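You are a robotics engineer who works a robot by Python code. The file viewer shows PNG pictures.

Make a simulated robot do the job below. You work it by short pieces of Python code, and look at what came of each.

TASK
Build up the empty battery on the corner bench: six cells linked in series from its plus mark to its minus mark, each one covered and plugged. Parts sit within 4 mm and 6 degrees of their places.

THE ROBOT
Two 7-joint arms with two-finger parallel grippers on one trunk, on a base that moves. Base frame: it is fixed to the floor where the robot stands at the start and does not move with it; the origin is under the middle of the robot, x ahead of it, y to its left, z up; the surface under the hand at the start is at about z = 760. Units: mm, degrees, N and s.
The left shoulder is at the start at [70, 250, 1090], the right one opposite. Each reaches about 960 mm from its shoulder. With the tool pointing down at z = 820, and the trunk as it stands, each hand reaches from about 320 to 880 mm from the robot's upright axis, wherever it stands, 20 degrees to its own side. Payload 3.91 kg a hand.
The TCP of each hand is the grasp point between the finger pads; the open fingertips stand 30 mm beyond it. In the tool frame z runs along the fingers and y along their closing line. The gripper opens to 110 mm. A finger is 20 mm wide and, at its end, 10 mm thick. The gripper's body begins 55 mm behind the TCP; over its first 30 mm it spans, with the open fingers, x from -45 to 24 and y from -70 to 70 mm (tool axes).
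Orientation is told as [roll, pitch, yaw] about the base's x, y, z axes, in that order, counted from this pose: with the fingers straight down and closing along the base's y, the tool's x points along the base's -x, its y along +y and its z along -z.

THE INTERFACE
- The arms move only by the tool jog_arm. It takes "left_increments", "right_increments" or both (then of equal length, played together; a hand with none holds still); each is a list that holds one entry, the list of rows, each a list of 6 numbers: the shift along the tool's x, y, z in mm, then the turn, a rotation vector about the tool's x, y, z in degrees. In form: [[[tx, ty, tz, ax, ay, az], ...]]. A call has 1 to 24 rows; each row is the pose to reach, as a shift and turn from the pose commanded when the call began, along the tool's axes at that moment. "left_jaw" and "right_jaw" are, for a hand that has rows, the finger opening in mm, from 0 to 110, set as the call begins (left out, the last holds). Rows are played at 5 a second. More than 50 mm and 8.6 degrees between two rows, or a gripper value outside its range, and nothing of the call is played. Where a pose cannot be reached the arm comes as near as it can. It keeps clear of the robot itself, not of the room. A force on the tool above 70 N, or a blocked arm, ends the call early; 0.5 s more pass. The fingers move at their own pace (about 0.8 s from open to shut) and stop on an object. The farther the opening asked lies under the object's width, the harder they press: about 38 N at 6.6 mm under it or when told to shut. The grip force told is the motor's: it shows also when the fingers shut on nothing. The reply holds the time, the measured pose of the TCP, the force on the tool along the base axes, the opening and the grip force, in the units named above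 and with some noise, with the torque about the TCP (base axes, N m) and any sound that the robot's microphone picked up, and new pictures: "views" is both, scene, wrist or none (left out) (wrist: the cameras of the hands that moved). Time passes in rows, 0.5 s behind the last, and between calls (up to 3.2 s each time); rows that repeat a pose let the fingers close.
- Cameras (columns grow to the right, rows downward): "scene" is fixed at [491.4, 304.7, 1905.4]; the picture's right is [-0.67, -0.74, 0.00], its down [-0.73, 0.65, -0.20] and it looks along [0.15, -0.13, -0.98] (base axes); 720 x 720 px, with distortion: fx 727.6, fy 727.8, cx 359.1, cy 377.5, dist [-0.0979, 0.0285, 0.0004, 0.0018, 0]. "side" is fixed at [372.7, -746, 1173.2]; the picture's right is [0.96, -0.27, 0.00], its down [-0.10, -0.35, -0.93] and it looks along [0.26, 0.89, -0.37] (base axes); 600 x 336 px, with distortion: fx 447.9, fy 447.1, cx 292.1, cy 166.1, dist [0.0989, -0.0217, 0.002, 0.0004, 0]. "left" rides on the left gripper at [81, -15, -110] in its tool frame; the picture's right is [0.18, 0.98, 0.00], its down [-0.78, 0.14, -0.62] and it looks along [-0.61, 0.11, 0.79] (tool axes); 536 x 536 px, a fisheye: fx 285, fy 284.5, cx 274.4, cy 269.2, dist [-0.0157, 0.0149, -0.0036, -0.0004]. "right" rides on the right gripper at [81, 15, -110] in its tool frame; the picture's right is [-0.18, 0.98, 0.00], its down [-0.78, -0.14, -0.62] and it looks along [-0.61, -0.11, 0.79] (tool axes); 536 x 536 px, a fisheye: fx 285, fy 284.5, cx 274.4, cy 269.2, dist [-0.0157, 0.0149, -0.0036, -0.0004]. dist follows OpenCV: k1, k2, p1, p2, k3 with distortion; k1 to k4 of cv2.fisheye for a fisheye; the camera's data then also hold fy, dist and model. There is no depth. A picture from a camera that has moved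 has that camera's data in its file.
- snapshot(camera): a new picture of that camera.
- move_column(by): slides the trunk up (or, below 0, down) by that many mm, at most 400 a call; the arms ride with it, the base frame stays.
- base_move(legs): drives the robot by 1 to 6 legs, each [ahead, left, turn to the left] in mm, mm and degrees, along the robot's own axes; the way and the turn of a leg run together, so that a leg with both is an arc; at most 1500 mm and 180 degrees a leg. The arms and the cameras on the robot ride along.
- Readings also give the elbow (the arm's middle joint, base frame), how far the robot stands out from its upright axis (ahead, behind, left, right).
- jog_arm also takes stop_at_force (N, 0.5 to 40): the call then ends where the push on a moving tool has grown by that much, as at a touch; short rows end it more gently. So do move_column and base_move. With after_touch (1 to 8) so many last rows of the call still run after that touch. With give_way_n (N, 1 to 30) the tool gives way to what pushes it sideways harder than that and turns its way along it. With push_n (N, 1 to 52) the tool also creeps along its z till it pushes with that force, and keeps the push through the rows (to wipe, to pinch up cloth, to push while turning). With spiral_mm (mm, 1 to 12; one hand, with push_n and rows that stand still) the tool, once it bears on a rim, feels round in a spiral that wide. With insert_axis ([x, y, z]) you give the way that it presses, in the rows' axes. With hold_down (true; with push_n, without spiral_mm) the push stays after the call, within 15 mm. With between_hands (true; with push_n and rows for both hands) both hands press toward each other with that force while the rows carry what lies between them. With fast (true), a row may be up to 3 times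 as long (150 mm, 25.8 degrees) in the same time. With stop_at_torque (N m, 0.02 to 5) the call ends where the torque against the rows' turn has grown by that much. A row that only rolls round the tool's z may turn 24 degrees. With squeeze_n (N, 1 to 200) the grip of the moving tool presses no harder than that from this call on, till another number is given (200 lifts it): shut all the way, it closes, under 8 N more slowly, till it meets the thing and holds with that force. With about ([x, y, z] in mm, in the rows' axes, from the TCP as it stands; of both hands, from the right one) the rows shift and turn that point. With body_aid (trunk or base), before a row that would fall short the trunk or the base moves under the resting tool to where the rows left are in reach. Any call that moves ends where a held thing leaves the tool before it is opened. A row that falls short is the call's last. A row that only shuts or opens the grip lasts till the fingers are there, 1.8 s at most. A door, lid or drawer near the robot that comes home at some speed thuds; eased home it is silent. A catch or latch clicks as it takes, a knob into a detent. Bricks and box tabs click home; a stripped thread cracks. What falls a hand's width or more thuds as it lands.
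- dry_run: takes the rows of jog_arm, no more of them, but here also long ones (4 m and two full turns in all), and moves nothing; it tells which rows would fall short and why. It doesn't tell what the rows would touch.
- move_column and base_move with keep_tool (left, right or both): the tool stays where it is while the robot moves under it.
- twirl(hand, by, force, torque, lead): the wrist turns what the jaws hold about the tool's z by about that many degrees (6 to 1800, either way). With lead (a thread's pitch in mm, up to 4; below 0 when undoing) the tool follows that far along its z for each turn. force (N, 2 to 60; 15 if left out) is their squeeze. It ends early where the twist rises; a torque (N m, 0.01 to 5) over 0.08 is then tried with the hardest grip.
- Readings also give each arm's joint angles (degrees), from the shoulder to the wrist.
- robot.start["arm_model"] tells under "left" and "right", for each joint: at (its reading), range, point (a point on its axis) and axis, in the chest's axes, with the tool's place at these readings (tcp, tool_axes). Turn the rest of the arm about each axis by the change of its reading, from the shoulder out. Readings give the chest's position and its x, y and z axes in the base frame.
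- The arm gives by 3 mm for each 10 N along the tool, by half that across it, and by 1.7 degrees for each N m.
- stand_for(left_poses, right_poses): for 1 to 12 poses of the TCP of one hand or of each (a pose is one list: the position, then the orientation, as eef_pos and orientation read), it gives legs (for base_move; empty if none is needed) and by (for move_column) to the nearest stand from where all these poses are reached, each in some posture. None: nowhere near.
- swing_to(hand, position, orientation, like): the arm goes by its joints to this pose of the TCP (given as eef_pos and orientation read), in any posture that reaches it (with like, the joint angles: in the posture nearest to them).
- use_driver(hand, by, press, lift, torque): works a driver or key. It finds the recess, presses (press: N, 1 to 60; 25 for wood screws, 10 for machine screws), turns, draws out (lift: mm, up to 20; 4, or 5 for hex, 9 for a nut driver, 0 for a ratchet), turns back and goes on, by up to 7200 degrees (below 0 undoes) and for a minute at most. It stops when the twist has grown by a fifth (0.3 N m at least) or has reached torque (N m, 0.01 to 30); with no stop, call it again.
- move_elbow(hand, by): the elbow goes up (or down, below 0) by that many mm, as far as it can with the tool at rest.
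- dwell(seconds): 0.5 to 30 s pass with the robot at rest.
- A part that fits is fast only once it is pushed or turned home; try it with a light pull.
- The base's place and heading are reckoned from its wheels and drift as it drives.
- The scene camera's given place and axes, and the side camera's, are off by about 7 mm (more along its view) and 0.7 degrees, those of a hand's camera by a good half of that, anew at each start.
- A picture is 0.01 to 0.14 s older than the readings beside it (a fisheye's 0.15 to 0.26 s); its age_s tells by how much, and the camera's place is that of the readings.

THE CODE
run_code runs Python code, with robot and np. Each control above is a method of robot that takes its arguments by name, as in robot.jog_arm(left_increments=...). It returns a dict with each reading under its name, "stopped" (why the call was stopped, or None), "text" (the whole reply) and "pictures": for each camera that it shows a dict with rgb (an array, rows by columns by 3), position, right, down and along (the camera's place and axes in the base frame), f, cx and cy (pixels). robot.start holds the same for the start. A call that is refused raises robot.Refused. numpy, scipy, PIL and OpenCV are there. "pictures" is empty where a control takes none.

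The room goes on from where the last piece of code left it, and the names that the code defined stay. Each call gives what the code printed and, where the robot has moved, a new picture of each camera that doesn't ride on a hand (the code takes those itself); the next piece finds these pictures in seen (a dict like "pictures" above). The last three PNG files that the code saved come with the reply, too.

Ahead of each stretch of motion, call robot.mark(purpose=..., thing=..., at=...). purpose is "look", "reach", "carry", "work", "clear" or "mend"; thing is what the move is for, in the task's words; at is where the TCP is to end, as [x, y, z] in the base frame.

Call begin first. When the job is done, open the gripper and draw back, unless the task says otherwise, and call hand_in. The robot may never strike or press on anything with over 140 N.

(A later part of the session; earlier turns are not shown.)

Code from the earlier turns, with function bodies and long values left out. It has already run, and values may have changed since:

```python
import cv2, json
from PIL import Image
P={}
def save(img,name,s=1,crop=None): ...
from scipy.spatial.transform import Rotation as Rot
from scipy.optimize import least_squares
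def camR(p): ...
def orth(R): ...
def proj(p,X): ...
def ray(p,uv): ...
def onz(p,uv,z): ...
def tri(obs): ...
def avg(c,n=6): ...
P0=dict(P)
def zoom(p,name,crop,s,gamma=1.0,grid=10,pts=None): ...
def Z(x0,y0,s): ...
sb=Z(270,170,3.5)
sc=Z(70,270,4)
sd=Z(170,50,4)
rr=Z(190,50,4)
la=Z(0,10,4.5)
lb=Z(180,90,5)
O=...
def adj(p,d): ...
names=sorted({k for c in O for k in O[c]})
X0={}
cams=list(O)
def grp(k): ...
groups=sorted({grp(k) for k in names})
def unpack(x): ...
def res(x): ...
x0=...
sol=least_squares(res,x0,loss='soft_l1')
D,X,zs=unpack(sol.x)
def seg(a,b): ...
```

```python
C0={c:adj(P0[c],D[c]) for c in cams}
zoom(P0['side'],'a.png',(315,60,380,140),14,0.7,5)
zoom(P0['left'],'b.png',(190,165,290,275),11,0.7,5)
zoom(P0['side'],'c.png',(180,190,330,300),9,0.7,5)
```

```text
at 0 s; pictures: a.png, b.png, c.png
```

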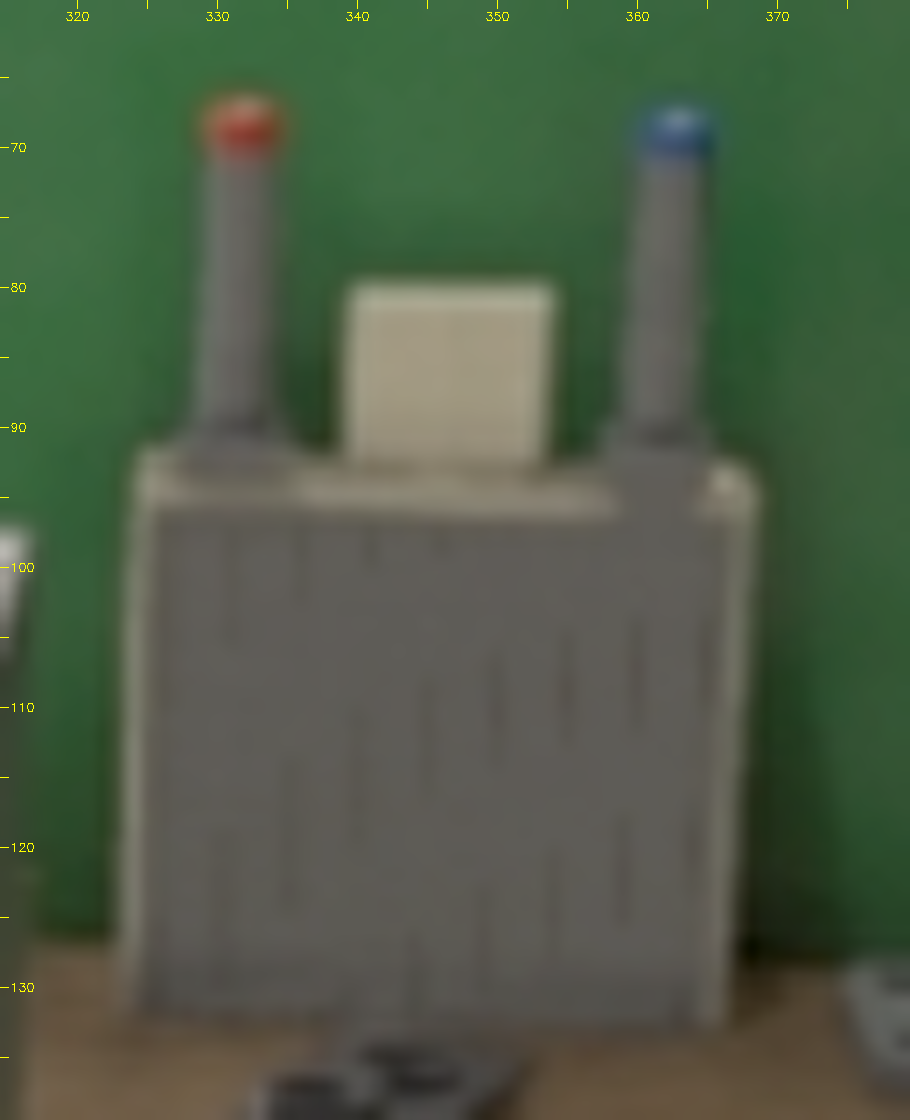

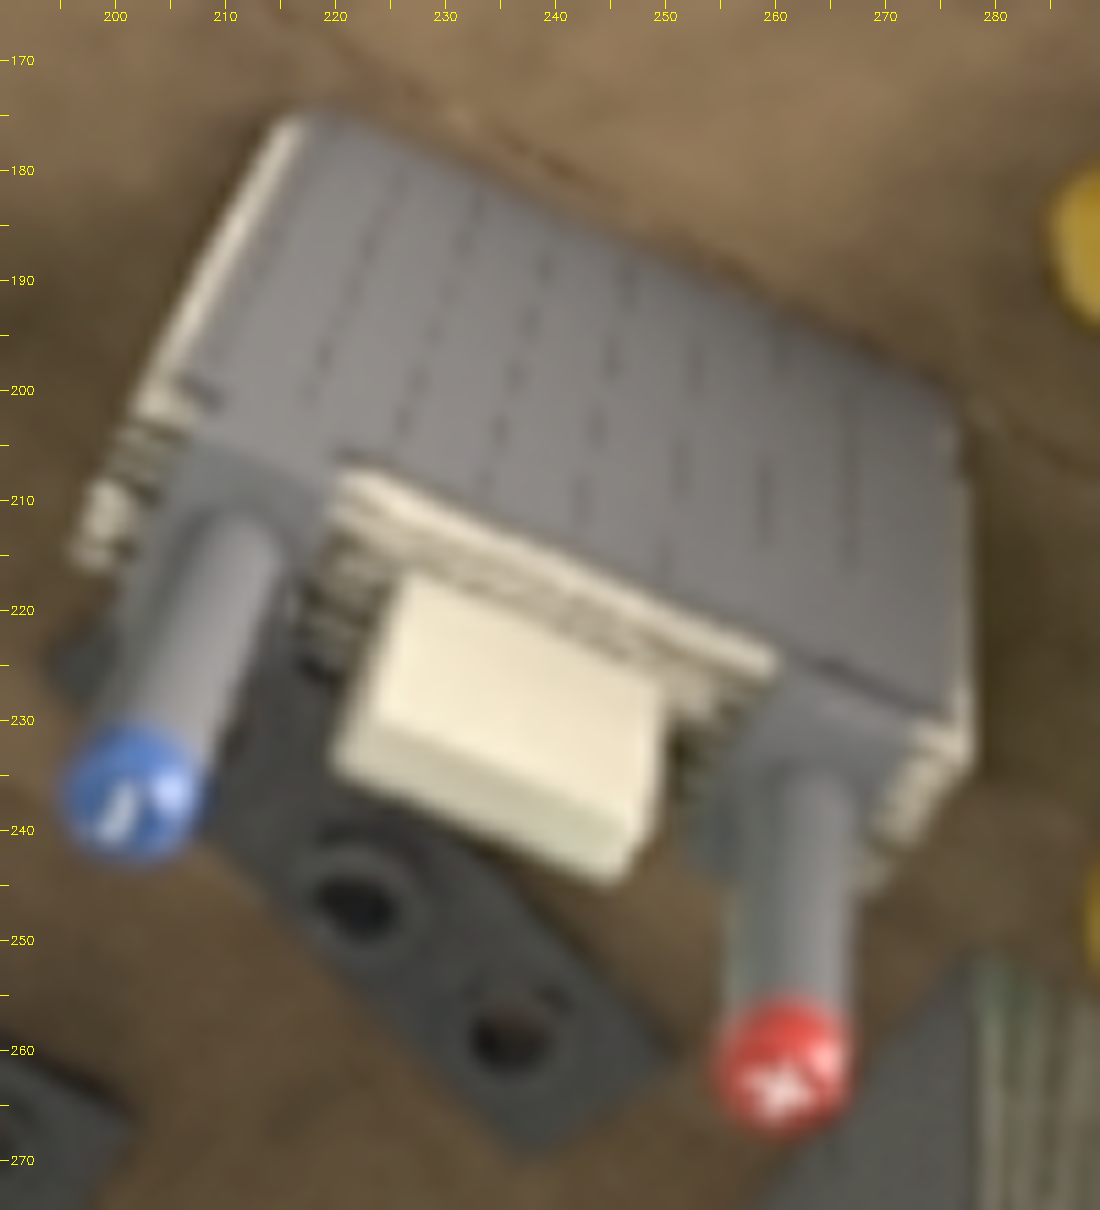

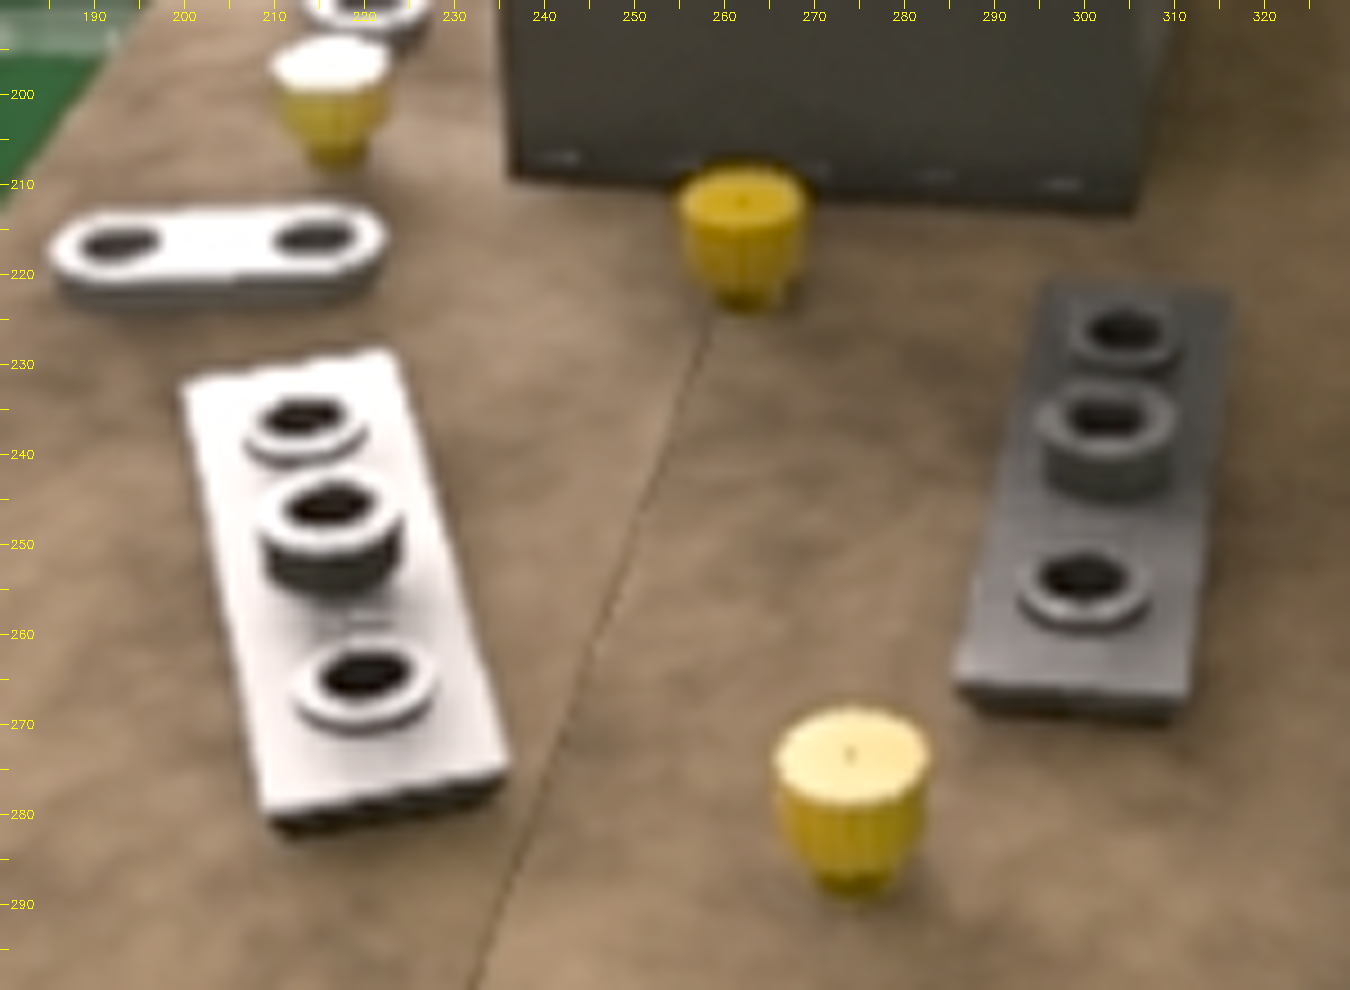

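```python
def onplane(p,uv,P_,n):
    r=ray(p,uv); o=np.array(p['position']); t=((np.array(P_)-o)@n)/(r@n); return o+r*t[:,None]
def frame(a,b):
    m=(X[a]+X[b])/2; u=X[b]-X[a]; u[2]=0; u/=np.linalg.norm(u); v=np.array([-u[1],u[0],0]); m=m.copy(); m[2]=760.4
    return m,np.array([u,v,[0,0,1]])
z1=Z(315,60,14); m,F=frame('Dr','Db')
for nm,uv,off in [('tabTL',(349,295),-5),('tabTR',(555,297),-5),('tabBL',(344,465),-5),('tabBR',(548,468),-5),('bodyTL',(135,485),-14),('bodyTR',(762,500),-14),('bBL',(118,1015),-14),('bBR',(727,1026),-14),('postL',(205,250),0),('postR',(283,250),0),('top',(243,97),0)]:
    print(nm,(onplane(C0['side'],z1(*uv),m+F[1]*off,F[1])[0]-m)@F.T)
z2=Z(190,165,11); m,F=frame('Er','Eb')
print('E')
for nm,uv,z in [('tab',(331,768),150),('tab',(618,884),150),('tab',(648,815),150),('tab',(357,700),150),('body',(70,560),114),('body',(135,405),114),('body',(975,760),114),('body',(868,895),114),('bot',(280,118),0),('bot',(325,100),0),('bot',(950,392),0)]:
    print(nm,(onz(C0['left'],z2(*uv),760.4+z)[0]-m)@F.T)
# tab top from scene
for k,pts in {'E':[sc(568,690),sc(680,641),sc(689,658),sc(577,708)]}.items():
    for a,b in zip(pts,[(618,884),(331,768),(357,700),(648,815)]):
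        x,e=tri([(C0['scene'],a),(C0['left'],z2(*b))]); print((x-m)@F.T,e)
z3=Z(180,190,9)
m,F=frame('K1a','K1b')
for a,b,c in [((183,385),rr(503,220),sb(948,800)),((392,350),rr(489,134),sb(1005,858)),((510,765),rr(164,189),sb(1215,660)),((265,813),rr(182,276),sb(1160,602))]:
    pass
for a,b in [((183,385),rr(489,134)),((392,350),rr(503,220)),((510,765),rr(182,276)),((265,813),rr(164,189))]:
    x,e=tri([(C0['side'],z3(*a)),(C0['right'],b)]); print('cover',(x-m)@F.T,e)
g=X['G1']; n=np.array(C0['side']['position'])-g; n[2]=0; n/=np.linalg.norm(n); t=np.array([-n[1],n[0],0])
for uv in [(776,757),(929,757),(785,835),(921,835),(815,875),(893,875)]:
    q=onplane(C0['side'],z3(*uv),g,n)[0]; print('plug',((q-g)@t).round(1),(q[2]-760.4).round(1))
g=X['K1m']
for uv in [(259,517),(402,512),(285,510),(374,505),(263,560),(402,556)]:
    q=onplane(C0['side'],z3(*uv),g,n)[0]; print('neck',((q-g)@t).round(1),(q[2]-760.4).round(1))
print('floor',[ (onplane(C0['scene'],sb(*uv),X['tBL']-3*np.array([.918,-.396,0]),np.array([.918,-.396,0]))[0]) for uv in [(185,745),(290,712),(385,682)]])
print('link',onz(C0['right'],[rr(600,105),rr(668,110),rr(615,102),rr(653,105),rr(636,74),rr(621,222)],767))
print('hole',onz(C0['right'],[rr(416,187),rr(454,183),rr(313,202),rr(351,200)],773))
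```

```text
tabTL [-20.7  -5.  150.5]
tabTR [ 20.6  -5.  150.9]
tabBL [-20.2  -5.  115.7]
tabBR [ 21.1  -5.  116.1]
bodyTL [-62.4 -14.  112.6]
bodyTR [ 64.  -14.  112.6]
bBL [-62.7 -14.   -1.3]
bBR [ 64.3 -14.    1. ]
postL [-50.2   0.  158. ]
postR [-34.5  -0.  158.3]
top [-43.7  -0.  188.8]
E
tab [ 20.1   5.5 150. ]
tab [-20.2   4.7 150. ]
tab [-19.2  -6.7 150. ]
tab [ 20.9  -5.3 150. ]
body [ 63.   13.7 114. ]
body [ 62.9 -12.4 114. ]
body [-62.7 -14.7 114. ]
body [-59.9  12.4 114. ]
bot [ 64.8 -12.6   0. ]
bot [ 59.2 -18.8   0. ]
bot [-57.3 -18.    0. ]
[-19.7   3.7 151.5] [array([-0.1,  0.1]), array([-0.1, -0. ])]
[ 21.6   3.1 153.7] [array([-0.8,  0.3]), array([-0.8, -0.4])]
[ 21.5  -2.1 144.4] [array([-0.7,  0.3]), array([-0.6, -0.3])]
[-20.6  -1.7 141.5] [array([-0.1,  0.1]), array([-0.1, -0.1])]
cover [-68.9 -19.8   8.3] [array([ 0.4, -0.1]), array([-0. , -0.3])]
cover [-69.2  19.5   9.2] [array([-0.,  0.]), array([0., 0.])]
cover [68.8 20.5  8.5] [array([ 0.4, -0.1]), array([-0. , -0.3])]
cover [ 68.3 -19.3   7.2] [array([ 0.3, -0. ]), array([-0. , -0.2])]
plug -12.0 21.5
plug 12.4 20.6
plug -10.8 6.6
plug 11.0 5.7
plug -6.1 -1.3
plug 6.4 -1.8
neck -13.0 17.8
neck 12.0 17.9
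neck -8.4 19.1
neck 7.2 19.5
neck -12.9 8.9
neck 11.6 8.8
floor [array([700.1, 192.9, 769. ]), array([680.1, 146.5, 765.5]), array([661.8, 104.1, 762.8])]
link [[403.2  -2.6 767. ]
 [407.3  26.6 767. ]
 [402.3   4.  767. ]
 [404.7  20.3 767. ]
 [390.3  14.8 767. ]
 [456.5  -0.1 767. ]]
hole [[ 430.5  -85.3  773. ]
 [ 431.   -69.5  773. ]
 [ 429.8 -128.3  773. ]
 [ 431.8 -112.8  773. ]]
at 0 s; pictures: none, as the robot has not moved
```

```python
zoom(P0['left'],'a.png',(60,185,210,350),7,0.8,5)
zoom(P0['right'],'b.png',(340,195,470,370),7,0.8,5)
zoom(P0['scene'],'c.png',(580,190,720,330),7,0.8,5)
print(robot.start['text'])
```

```text
time: 0.0
left_eef_pos: [571.6, 392.4, 1139.9]
left_orientation: [0.0, 0.1, 0.0]
left_force: [1.6, 0.7, -0.5]
left_torque: [0.03, 0.02, -0.03]
left_opening: 110.3
left_gripper_force: 0.1
left_joint angles: [109.4, 57.2, -80.5, 90.6, -78.4, 115.3, -143.2]
left_elbow: [290.4, 575.2, 1169.1]
right_eef_pos: [484.4, -129.0, 1159.8]
right_orientation: [0.0, 0.1, 0.0]
right_force: [-0.4, 0.4, -0.1]
right_torque: [0.01, 0.05, -0.02]
right_opening: 110.2
right_gripper_force: 0.1
right_joint angles: [105.1, 33.0, -67.5, 105.1, -68.0, 115.2, -100.3]
right_elbow: [402.5, -449.8, 1187.7]
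trunk travel left (down, up): [-525.0, 415.0]
robot x, y, heading: [3.6, 1.7, -0.0]
stands out: [629.0, 290.0, 652.0, 530.0]
chest position: [4.0, 0.3, 1089.9]
chest axes: [[1.0, 0.0, -0.0038], [0.0, 1.0, -0.0008], [0.0038, 0.0008, 1.0]]
at 0 s; pictures: a.png, b.png, c.png
```

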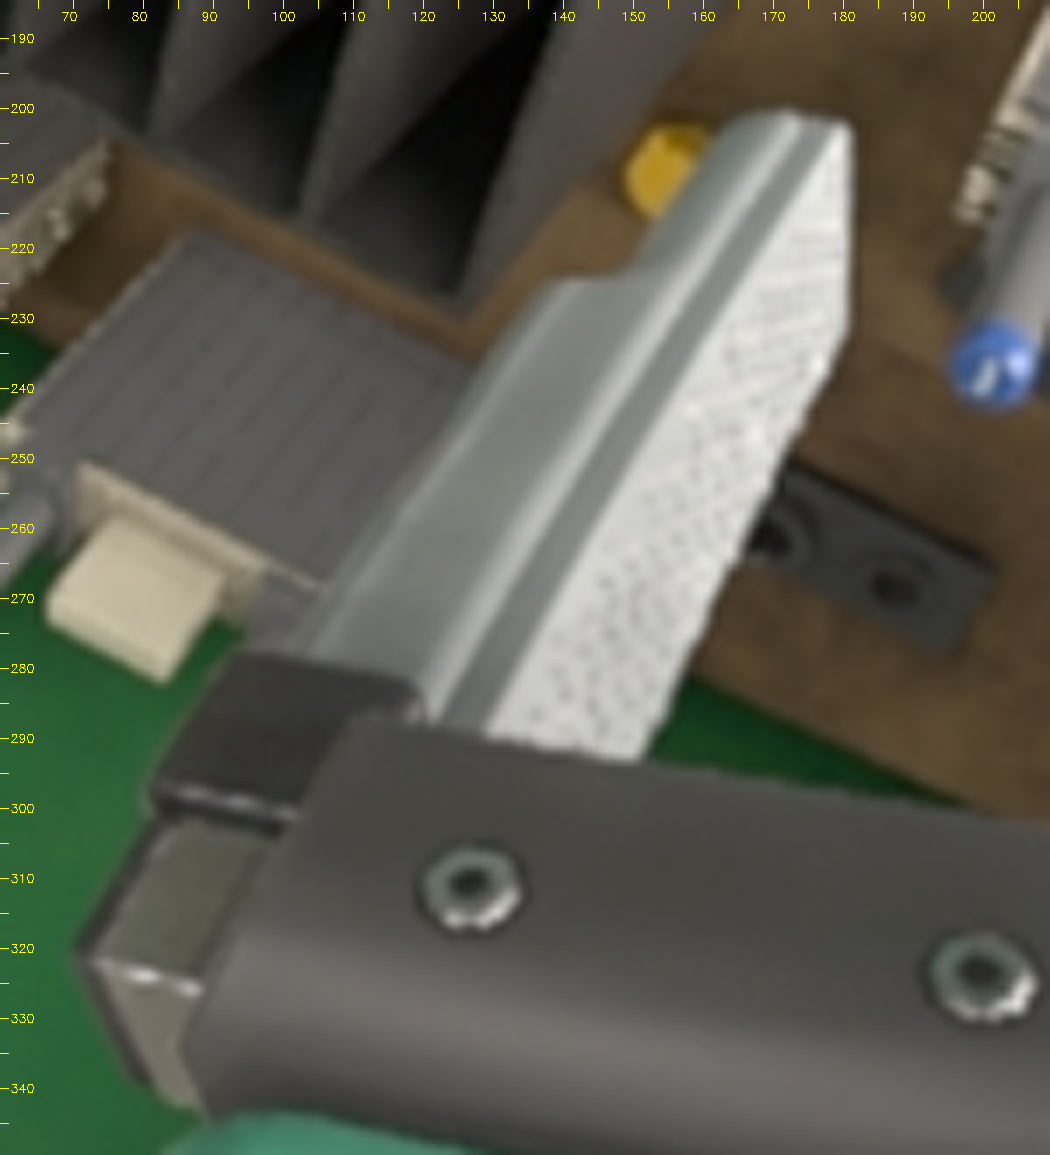

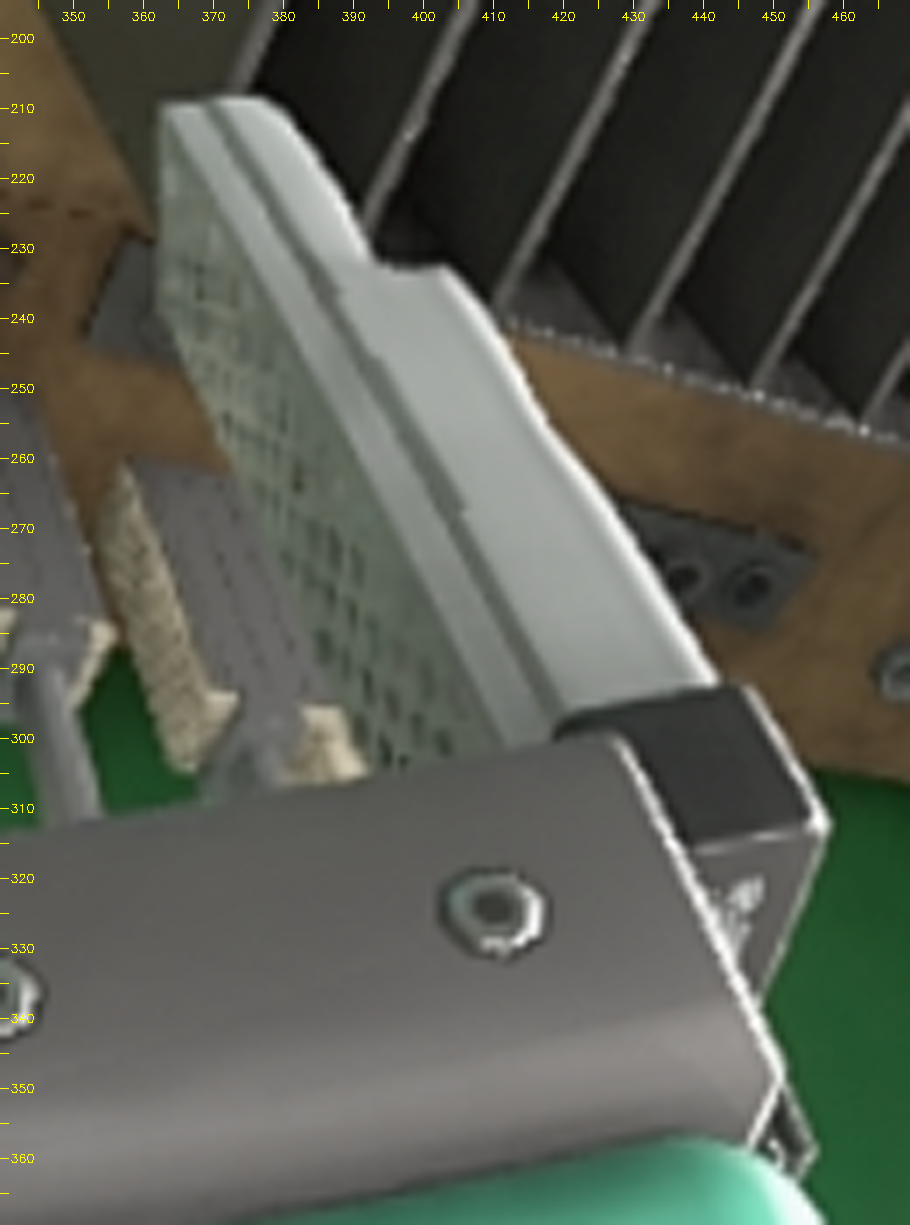

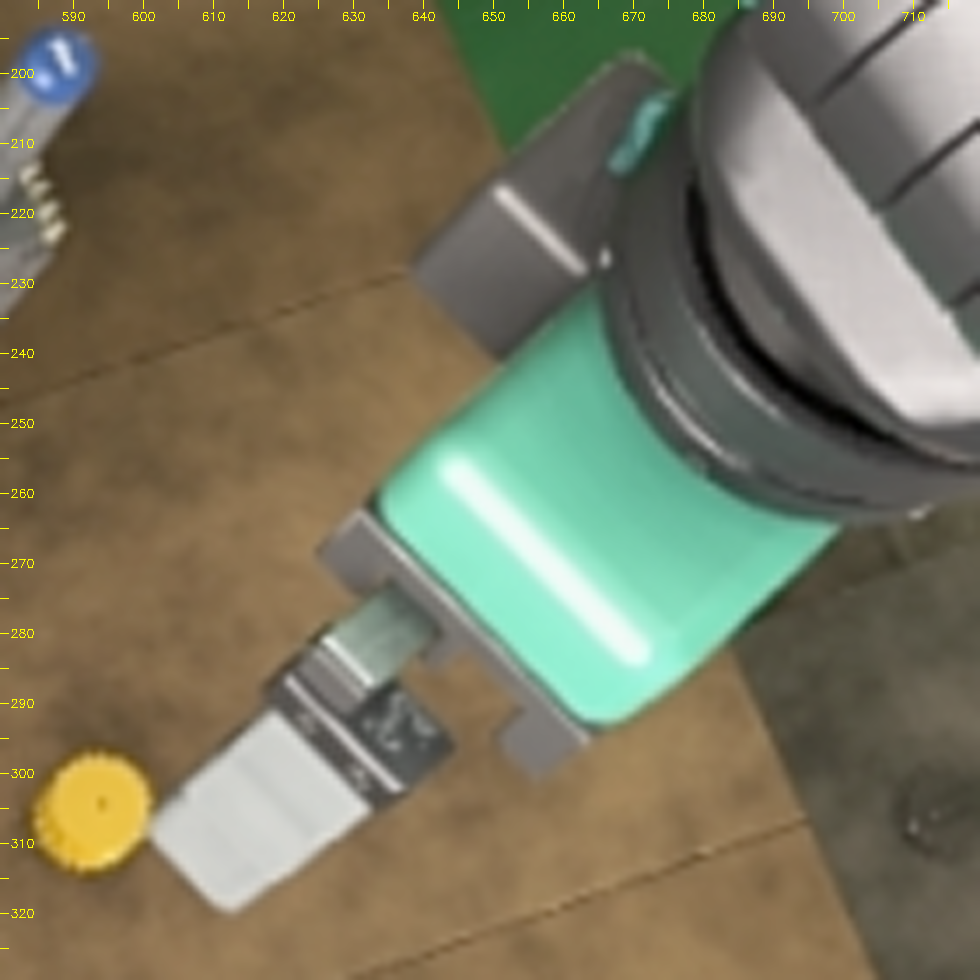

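```python
R0=np.diag([-1.,1,-1])
def Rtool(o): return Rot.from_euler('xyz',o,degrees=True).as_matrix()@R0
def pose(r,h): return np.array(r[h+'_eef_pos'],float),Rtool(r[h+'_orientation'])
for h,zz,pts in [('left',Z(60,185,7),[(848,122),(852,330),(760,110),(640,268),(550,282),(300,640),(485,735),(645,755)]),('right',Z(340,195,7),[(160,103),(157,305),(275,100),(372,258),(445,266),(718,682),(505,748),(365,770)])]:
    t,R=pose(robot.start,h)
    for C in (P0,C0):
        print(h)
        for i,uv in enumerate(pts):
            q=onplane(C[h],zz(*uv),t+R[:,0]*(10 if i not in(1,7) else -10),R[:,0])[0]; print('  ',(q-t)@R,end='')
        print()
    print((P0[h]['position']-t)@R, np.round(camR(P0[h])@R,4).tolist())
r=robot.dry_run(left_increments=[[[0,0,50,0,0,0]]]); print(r['text'])
```

```text
left
   [ 10.  -53.8  31.5]   [-10.  -53.5  32. ]   [ 10.  -61.5  31.8]   [ 10.  -61.8   5.3]   [ 10.  -67.5   2.1]   [ 10.  -67.3 -37. ]   [ 10.  -53.6 -41.6]   [-10.  -53.5 -21.6]
left
   [ 10.  -55.4  29.1]   [-10.  -55.1  30.1]   [ 10.  -63.   29.4]   [ 10.  -63.3   3.4]   [ 10.  -68.9   0.1]   [ 10.  -68.6 -38.3]   [ 10.  -55.2 -42.7]   [-10.  -55.1 -22.8]
[  81.2  -13.3 -110.2] [[0.1779, 0.9841, 0.0007], [-0.7754, 0.1407, -0.6156], [-0.6059, 0.1089, 0.788]]
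right
   [10.  48.9 19.4]   [-10.   49.2  22.4]   [10.  57.6 17.8]   [10.  57.  -5.3]   [10.  61.4 -7.3]   [ 10.   61.9 -47.3]   [ 10.   49.1 -49. ]   [-10.   49.5 -30.9]
right
   [10.  53.4 28.9]   [-10.   53.3  30.3]   [10.  62.6 27.1]   [10.  61.9  2.6]   [10.  66.6  0.5]   [ 10.   67.1 -42. ]   [ 10.   53.5 -43.8]   [-10.   53.6 -25.5]
[  79.5   14.8 -111.2] [[-0.1782, 0.984, -0.0006], [-0.7755, -0.1408, -0.6155], [-0.6057, -0.1092, 0.7882]]
every row is in reach
at 0 s; pictures: scene, side
```

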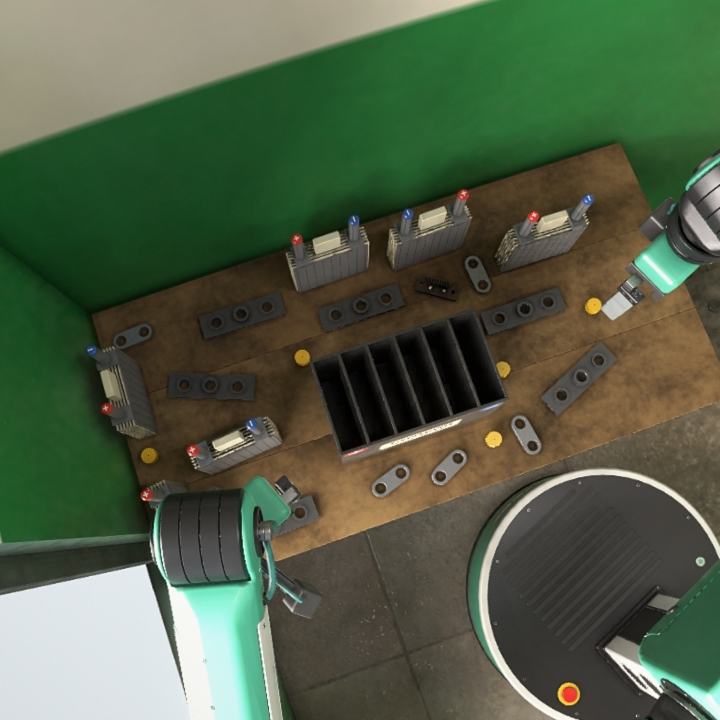

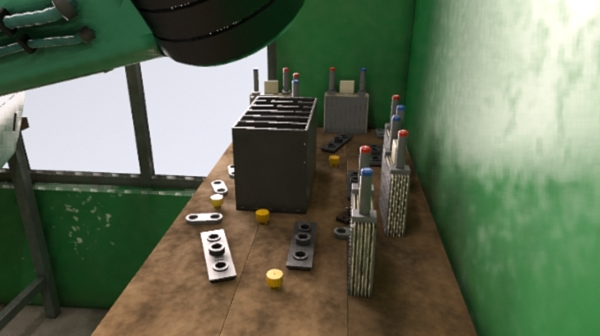

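```python
ang=np.radians(-23.3); U=np.array([np.cos(ang),np.sin(ang),0]); V=np.array([-np.sin(ang),np.cos(ang),0]); EZ=np.array([0,0,1.])
T=np.array([U,V,EZ])
def uv(x): return np.array(x)@T.T
def xy(u,v,z): return u*U+v*V+z*EZ
print('table',uv(onz(C0['scene'],[sc(88,177),(620,144),(275,560)],760.4)),uv(onz(C0['left'],[lb(976,398)],760.4)),uv(onz(C0['right'],[rr(1138,1028)],760.4)))
Image.fromarray(cv2.resize((((P0['scene']['rgb'][150:720,0:340]/255.)**0.6)*255).astype(np.uint8),None,fx=2,fy=2,interpolation=cv2.INTER_CUBIC)).save('a.png')
zoom(P0['side'],'b.png',(0,0,600,336),2.4,0.6,20)
zoom(P0['right'],'c.png',(400,230,536,480),5,0.5,10)
```

```text
table [[ 801.3  783.1  760.4]
 [ 808.7 -174.   760.4]
 [ 326.3  610.8  760.4]] [[323.8 775.4 760.4]] [[799.4 790.3 760.4]]
at 0 s; pictures: a.png, b.png, c.png
```

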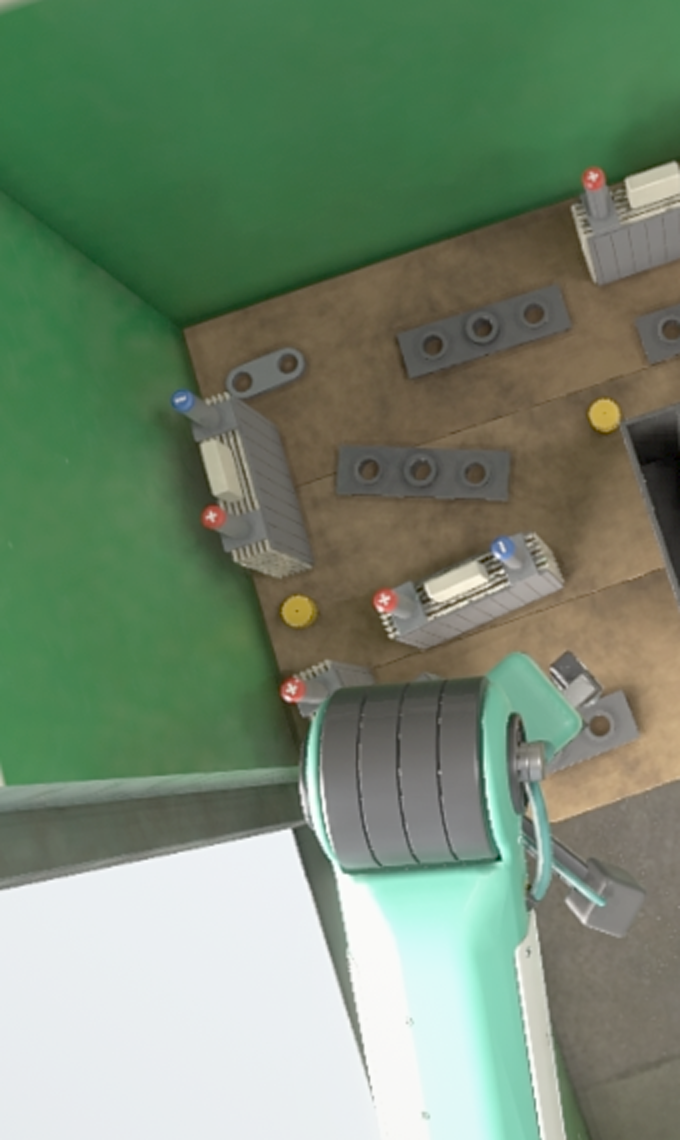

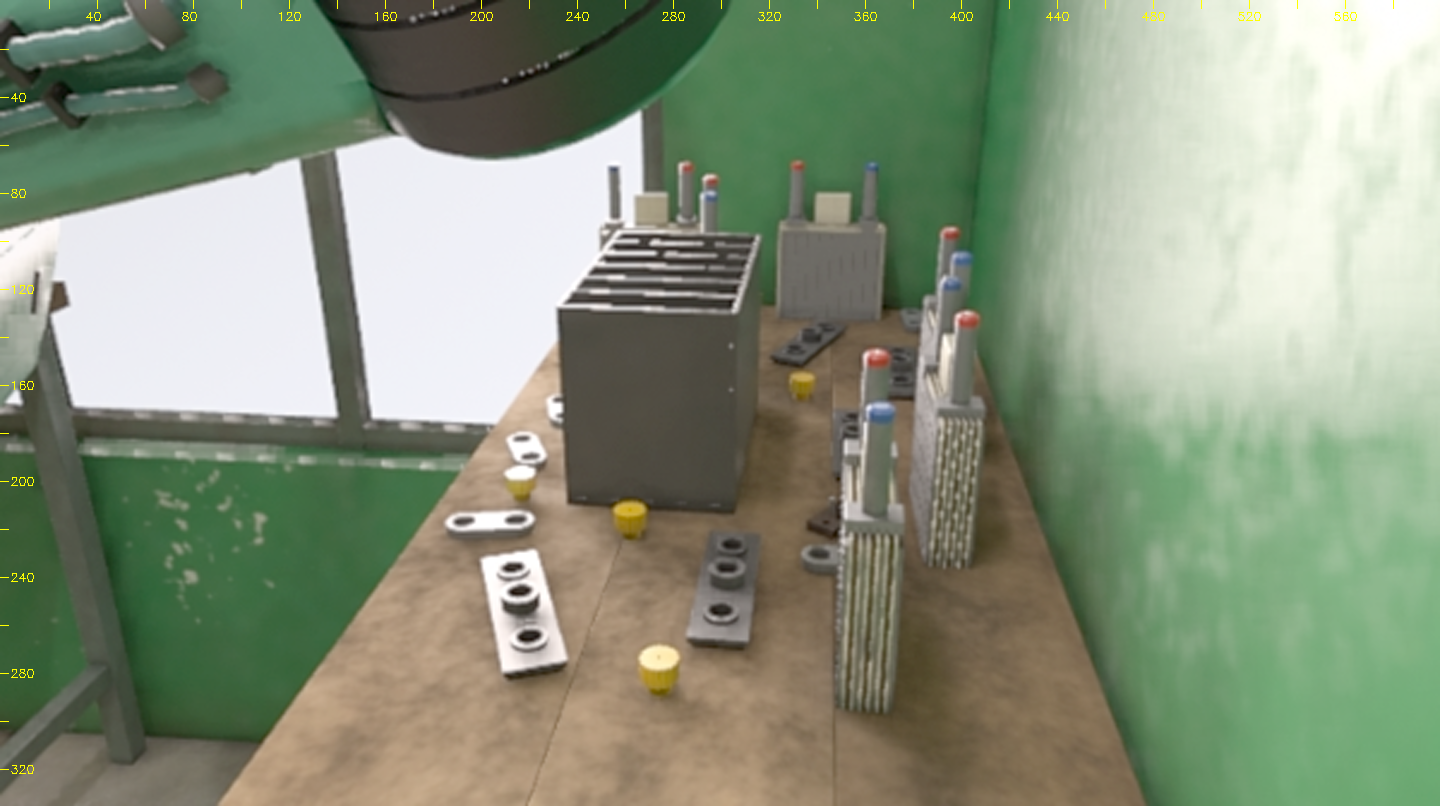

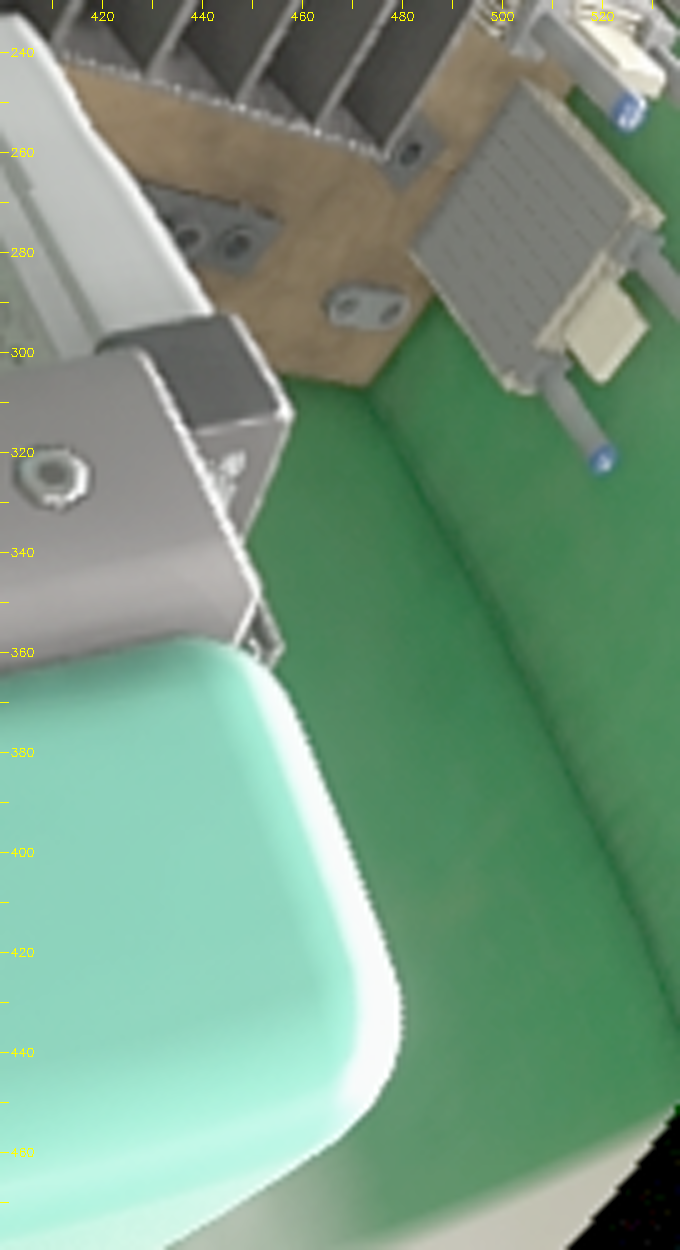

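```python
def vline(obs):
    A=[];b=[]
    for p,q in obs:
        r=ray(p,q)[0]; n=np.array([-r[1],r[0]]); n/=np.linalg.norm(n); A.append(n); b.append(n@p['position'][:2])
    A=np.array(A);b=np.array(b); x=np.linalg.lstsq(A,b,rcond=None)[0]; return uv([*x,0]),A@x-b
z4=Z(400,230,5); z5=Z(0,0,2.4)
print(vline([(C0['scene'],(0,150+187/2)),(C0['scene'],(50,150+262/2)),(C0['side'],z5(992,60)),(C0['side'],z5(982,190)),(C0['right'],z4(500,630)),(C0['right'],z4(640,930))]))
# window edge
print(vline([(C0['scene'],(10,150+786/2)),(C0['scene'],(140,150+768/2)),(C0['side'],z5(664,120))]))
print(vline([(C0['scene'],(10,150+886/2)),(C0['scene'],(140,150+830/2)),(C0['side'],z5(642,120))]))
# housing corners in tool frame (face x=+24)
for h,pts in [('right',[(184,768),(895,717),(135,880),(958,870),(205,672),(860,600),(280,985),(762,1000)]),('left',[(190,690),(915,755),(108,840),(963,880),(215,580),(885,652)])]:
    t,R=pose(robot.start,h)
    print(h,[((onplane(C0[h],np.array(q)/2-.25,t+R[:,0]*24,R[:,0])[0]-t)@R).round(0).tolist() for q in pts])
print('floor-wall',uv(onz(C0['side'],[z5(200,741),z5(40,728)],0)),uv(onz(C0['left'],[(375,20),(319,122)],0)),uv(onz(C0['right'],[(60,147),(135,151)],0)))
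print('leg',uv(onz(C0['side'],[z5(128,760)],0)))
for k in ['Ar','Br','Cr','Dr','Db','Er','Fr','Fb']: print(k,uv(X[k]))
print('elbows',uv(robot.start['left_elbow']),uv(robot.start['right_elbow']))
```

```text
(array([809.4, 790.8,   0. ]), array([-0.6,  1.7, -1.6,  3. , -1.6, -0.7]))
(array([427.8, 793.9,   0. ]), array([-0.6,  0.6,  0. ]))
(array([388.8, 860.1,   0. ]), array([-0.8,  0.8,  0. ]))
right [[24.0, -50.0, -76.0], [24.0, 49.0, -77.0], [24.0, -52.0, -96.0], [24.0, 50.0, -98.0], [24.0, -55.0, -57.0], [24.0, 52.0, -57.0], [24.0, -23.0, -105.0], [24.0, 27.0, -106.0]]
left [[24.0, -49.0, -77.0], [24.0, 50.0, -76.0], [24.0, -51.0, -98.0], [24.0, 51.0, -98.0], [24.0, -54.0, -58.0], [24.0, 54.0, -55.0]]
floor-wall [[-328.1  774.5    0. ]
 [-597.1  782.8    0. ]] [[-191.1  702.3    0. ]
 [ 342.9  794.3    0. ]] [[  828.9 -1017.4     0. ]
 [  823.2  -536.4     0. ]]
leg [[-413.2  724.4    0. ]]
Ar [668.7  96.1 944.6]
Br [731.  180.1 944.6]
Cr [741.5 428.3 944.6]
Dr [593.7 747.2 944.6]
Db [679.4 747.4 944.6]
Er [502.1 651.2 944.6]
Fr [464.1 726.5 944.6]
Fb [379.  715.7 944.6]
elbows [  39.2  643.2 1169.1] [ 547.6 -253.9 1187.7]
at 0 s; pictures: none, as the robot has not moved
```

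```python
AM=robot.start['arm_model']
def rotm(a,t):
    a=np.array(a,float); a/=np.linalg.norm(a); K=np.array([[0,-a[2],a[1]],[a[2],0,-a[0]],[-a[1],a[0],0]])
    return np.eye(3)+np.sin(t)*K+(1-np.cos(t))*K@K
def fk(h,q,ch):
    m=AM[h]; R=ch[1].copy(); t=ch[0].copy(); pts=[];axs=[]
    for i in range(7):
        p=np.array(m['point'][i]); a=np.array(m['axis'][i])
        pts.append(R@p+t); axs.append(R@a)
        Ri=rotm(a,np.radians(q[i]-m['at'][i])); t=t+R@(p-Ri@p); R=R@Ri
    return R@np.array(m['tcp'])+t, R@orth(np.array(m['tool_axes']).T), np.array(pts), np.array(axs)
def chest(r): return np.array(r['chest position'],float), orth(np.array(r['chest axes'],float).T)
def ik(h,q,ch,p,R,it=30):
    q=np.array(q,float); lo,hi=np.array(AM[h]['range']).T
    for k in range(it):
        t,Rc,pts,axs=fk(h,q,ch)
        e=np.r_[p-t,200*Rot.from_matrix(R@Rc.T).as_rotvec()]
        if np.linalg.norm(e)<0.05: break
        J=np.r_[np.cross(axs,t-pts).T,200*axs.T]
        for _ in range(3):
            dq=J.T@np.linalg.solve(J@J.T+25*np.eye(6),e)
            bad=((q>=hi-1e-6)&(dq>0))|((q<=lo+1e-6)&(dq<0))
            if not bad.any(): break
            J[:,bad]=0
        dq=np.degrees(dq); dq*=min(1,10/max(np.abs(dq).max(),1e-9)); q=np.clip(q+dq,lo,hi)
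    return q,np.linalg.norm(e)
for h in('left','right'):
    t,R,pts,axs=fk(h,robot.start[h+'_joint angles'],chest(robot.start)); print(t,robot.start[h+'_eef_pos'],pts[3],robot.start[h+'_elbow'])
def Rt(psi,tilt=0):
    # psi: yaw in the bench frame; tilt>0 leans the wrist toward the camera side
    return T.T@Rot.from_euler('z',psi,degrees=True).as_matrix()@R0@Rot.from_euler('y',-tilt,degrees=True).as_matrix()
print(uv(Rt(0,15).T))
def path(p0,R0_,p1,R1,n=20): 
    rv=Rot.from_matrix(R1@R0_.T).as_rotvec()
    return [(p0+(p1-p0)*s,Rot.from_rotvec(rv*s).as_matrix()@R0_) for s in np.linspace(0,1,n+1)[1:]]
for ub,vb,zc in [(30,80,1230)]:
    ch=(xy(ub,vb,zc),T.T.copy())
    for h,lst in {'left':[('home',503,400,1165,90,0),('D',636,747,960,90,15),('F',421,721,960,97,10),('E',506,608,960,186,0),('C',742,386,960,1,0),('S1',503,443,965,90,0),('S4',503,323,965,90,0),('K3',665,357,800,180,0),('K4',715,545,800,180,-15),('K5',618,626,800,159,0),('K6',381,594,800,183,0),('L5',739,727,792,95,15),('L3',386,402,792,18,15),('G4',614,473,798,180,15),('G5',541,749,798,90,20),('G6',437,668,798,90,0)],
      'right':[('home',503,260,1165,-90,0),('A',668,53,960,0,0),('B',729,224,960,2,0),('S5',503,283,965,-90,0),('S3',503,363,965,-90,0),('K1',443,60,800,23,0),('K2',576,106,800,0,0),('L1',385,174,792,9,10),('L2',376,308,792,27,15),('L4',659,155,792,3,0),('G1',546,-4,798,-90,0),('G2',495,176,798,-90,-30),('G3',394,229,798,0,15)]}.items():
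        q=np.array(robot.start[h+'_joint angles']); qh=None
        for nm,u,v,z,psi,tl in lst:
            q=q if qh is None else qh
            p,R,_,_=fk(h,q,ch)
            for pp,RR in path(p,R,xy(u,v,z),Rt(psi,tl)): q,e=ik(h,q,ch,pp,RR)
            if qh is None: qh=q
            print(h,nm,'err %.1f'%e,q.round(0),'elbow',uv(fk(h,q,ch)[2][3]).round(0))
```

```text
[ 566.8  390.9 1143.3] [571.6, 392.4, 1139.9] [ 288.8  574.9 1170.8] [290.4, 575.2, 1169.1]
[ 479.5 -130.1 1162.3] [484.4, -129.0, 1159.8] [ 401.4 -452.9 1187.6] [402.5, -449.8, 1187.7]
[[-1.  -0.  -0.3]
 [-0.   1.   0. ]
 [ 0.3  0.  -1. ]]
left home err 0.0 [105.  65. -88. 118. -77. 101. -36.] elbow [ 276.  683. 1281.]
left D err 0.0 [  87.   66. -100.   68. -101.   79.  -85.] elbow [ 274.  688. 1220.]
left F err 0.0 [  90.   97. -103.  106. -103.   81.  -72.] elbow [  65.  728. 1227.]
left E err 0.0 [  89.   83. -101.  105.  -93.   78.   28.] elbow [ 162.  724. 1226.]
left C err 0.0 [  85.   38.  -95.   70.  -91.   82. -147.] elbow [ 420.  562. 1203.]
left S1 err 0.0 [ 87.  71. -99. 118. -96.  80. -42.] elbow [ 245.  701. 1221.]
left S4 err 0.0 [ 87.  56. -99. 121. -97.  81. -24.] elbow [ 337.  649. 1215.]
left K3 err 0.0 [  73.   40. -101.   79.  -99.   67.   42.] elbow [ 401.  571. 1137.]
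left K4 err 0.0 [ 71.  52. -98.  69. -99.  50.  22.] elbow [ 344.  632. 1145.]
left K5 err 0.0 [  73.   61. -102.   72.  -89.   62.  -10.] elbow [ 295.  670. 1166.]
left K6 err 0.0 [  74.   89. -115.  113. -109.   53.   34.] elbow [ 120.  729. 1216.]
left L5 err 8.7 [  69.   32.  -98.   12.  -90.   65. -101.] elbow [ 420.  526. 1104.]
left L3 err 0.0 [  68.   68. -118.  131. -148.   64.  -79.] elbow [ 246.  694. 1161.]
left G4 err 0.0 [  74.   48. -103.   75.  -87.   76.   26.] elbow [ 365.  614. 1150.]
left G5 err 0.0 [  74.   71. -110.   78. -111.   60.  -71.] elbow [ 236.  702. 1185.]
left G6 err 0.0 [  74.   85. -112.   97.  -97.   54.  -75.] elbow [ 146.  726. 1210.]
right home err 0.0 [105.  -6. -88.  82. -75.  92.  -1.] elbow [ 478. -109. 1334.]
right A err 0.0 [  87.   16.  -98.   79.  -91.   81. -117.] elbow [ 485. -264. 1207.]
right B err 0.0 [  85.  -16.  -97.   32.  -88.   83. -133.] elbow [ 472.  -40. 1194.]
right S5 err 0.0 [  90.  -10. -102.   80.  -88.   79.    0.] elbow [ 486.  -80. 1227.]
right S3 err 0.0 [  89.  -23. -101.   64.  -86.   80.   -4.] elbow [ 457.    1. 1220.]
right K1 err 0.0 [  80.   17. -118.  109. -111.   65. -104.] elbow [ 476. -271. 1153.]
right K2 err 0.0 [  77.   10. -110.   83. -100.   67. -103.] elbow [ 482. -220. 1138.]
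right L1 err 0.0 [  82.   -5. -124.  106. -119.   64.  -66.] elbow [ 488. -121. 1166.]
right L2 err 0.0 [  82.  -22. -124.   90. -116.   60.  -82.] elbow [ 455.   -6. 1168.]
right L4 err 0.0 [  74.   -2. -106.   57.  -95.   69. -121.] elbow [ 479. -139. 1118.]
right G1 err 0.0 [  79.   25. -113.   98. -105.   65.  -12.] elbow [ 457. -324. 1152.]
right G2 err 0.0 [  69.   17. -106.   97. -111.   42.   -5.] elbow [ 456. -267. 1085.]
right G3 err 0.0 [  83.  -14. -124.   99. -117.   67.  -55.] elbow [ 476.  -58. 1176.]
at 0 s; pictures: none, as the robot has not moved
```

```python
s=[robot.snapshot(camera='left') for i in range(5)]
print(s[0].keys()); print(np.array([q['pictures']['left']['position'] for q in s]))
robot.mark(purpose='reach',thing='cell',at=[float(v) for v in xy(600,440,1140)])
r=robot.base_move(legs=[[36,40,-23.3]]); print(r['text'])
if r['stopped'] is None:
    r=robot.move_column(by=120,keep_tool='both'); print(r['text'])
LAST=r
```

```text
dict_keys(['stopped', 'text', 'taken', 'pictures'])
[[ 490.6  379.1 1250.2]
 [ 490.6  379.1 1250.2]
 [ 490.6  379.1 1250.2]
 [ 490.6  379.1 1250.2]
 [ 490.6  379.1 1250.2]]
time: 1.7
left_eef_pos: [724.8, 163.1, 1140.1]
left_orientation: [-0.1, 0.1, -23.7]
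left_force: [-0.6, 0.8, -0.6]
left_torque: [-0.02, 0.0, -0.02]
left_opening: 110.3
left_gripper_force: 0.1
left_joint angles: [109.4, 57.3, -80.5, 90.6, -78.3, 115.3, -143.1]
left_elbow: [538.5, 441.7, 1169.4]
right_eef_pos: [432.7, -278.2, 1161.5]
right_orientation: [-0.2, -0.1, -23.8]
right_force: [-0.6, 1.9, 0.8]
right_torque: [0.01, 0.01, 0.01]
right_opening: 110.2
right_gripper_force: 0.1
right_joint angles: [105.1, 33.0, -67.5, 105.2, -68.0, 115.2, -100.3]
right_elbow: [231.5, -545.1, 1189.4]
trunk travel left (down, up): [-525.0, 415.0]
robot x, y, heading: [45.3, 33.7, -23.8]
stands out: [628.0, 290.0, 653.0, 529.0]
chest position: [46.8, 32.1, 1090.2]
chest axes: [[0.9153, -0.4028, -0.0032], [0.4028, 0.9153, -0.0014], [0.0035, -0.0001, 1.0]]
time: 3.9
left_eef_pos: [724.3, 163.4, 1138.8]
left_orientation: [-0.1, 0.1, -23.7]
left_force: [0.5, -0.4, 0.2]
left_torque: [0.02, -0.02, 0.0]
left_opening: 110.3
left_gripper_force: 0.2
left_joint angles: [100.2, 62.5, -84.9, 98.9, -83.0, 103.1, -142.5]
left_elbow: [531.4, 471.6, 1244.5]
right_eef_pos: [435.3, -278.7, 1158.5]
right_orientation: [0.0, 0.0, -23.7]
right_force: [-0.3, -0.4, 0.0]
right_torque: [0.0, -0.01, 0.01]
right_opening: 110.2
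right_gripper_force: 0.0
right_joint angles: [94.9, 36.7, -72.9, 114.7, -77.7, 106.4, -99.7]
right_elbow: [219.7, -562.4, 1241.7]
trunk travel left (down, up): [-645.0, 295.0]
robot x, y, heading: [45.3, 33.6, -23.7]
stands out: [626.0, 290.0, 671.0, 550.0]
chest position: [47.8, 31.6, 1207.9]
chest axes: [[0.9156, -0.4021, -0.0037], [0.4021, 0.9156, -0.0008], [0.0037, -0.0008, 1.0]]
at 4 s; pictures: scene, side
```

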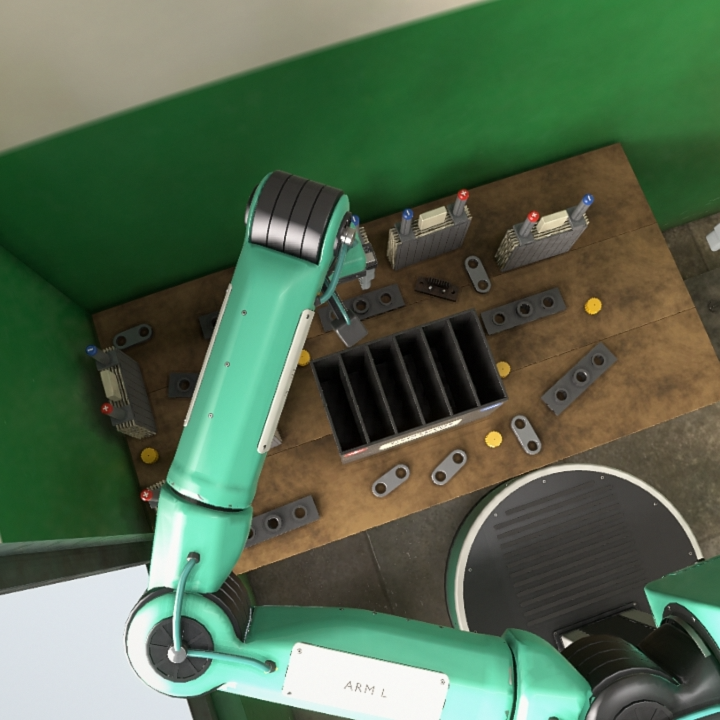

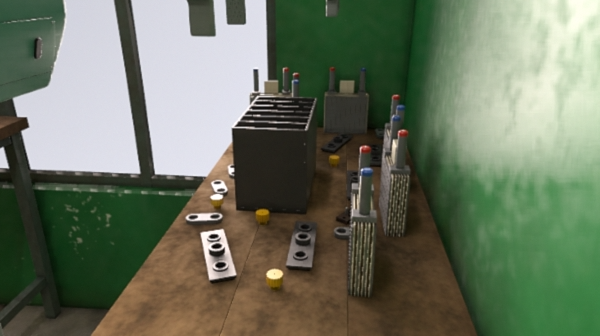

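```python
P1={c:avg(c,8) for c in ['left','right']}
for h in P1:
    t,R=pose(LAST,h); print((P1[h]['position']-t)@R, np.round(camR(P1[h])@R,4).tolist())
def vis(p,Xs):
    q=proj(p,Xs); return [tuple(a) for a in q if 0<a[0]<536 and 0<a[1]<536]
zoom(P1['left'],'a.png',(0,0,536,330),2.8,0.7,10,vis(adj(P1['left'],D['left']),list(X.values())))
zoom(P1['right'],'b.png',(200,40,536,330),4,0.7,10,vis(adj(P1['right'],D['right']),list(X.values())))
```

```text
[  80.   -15.7 -111.5] [[0.1782, 0.9839, -0.0011], [-0.7764, 0.1399, -0.6145], [-0.6046, 0.1104, 0.7889]]
[  79.7   15.1 -110.4] [[-0.178, 0.984, 0.001], [-0.7763, -0.1397, -0.6147], [-0.6047, -0.1101, 0.7888]]
at 4 s; pictures: a.png, b.png
```

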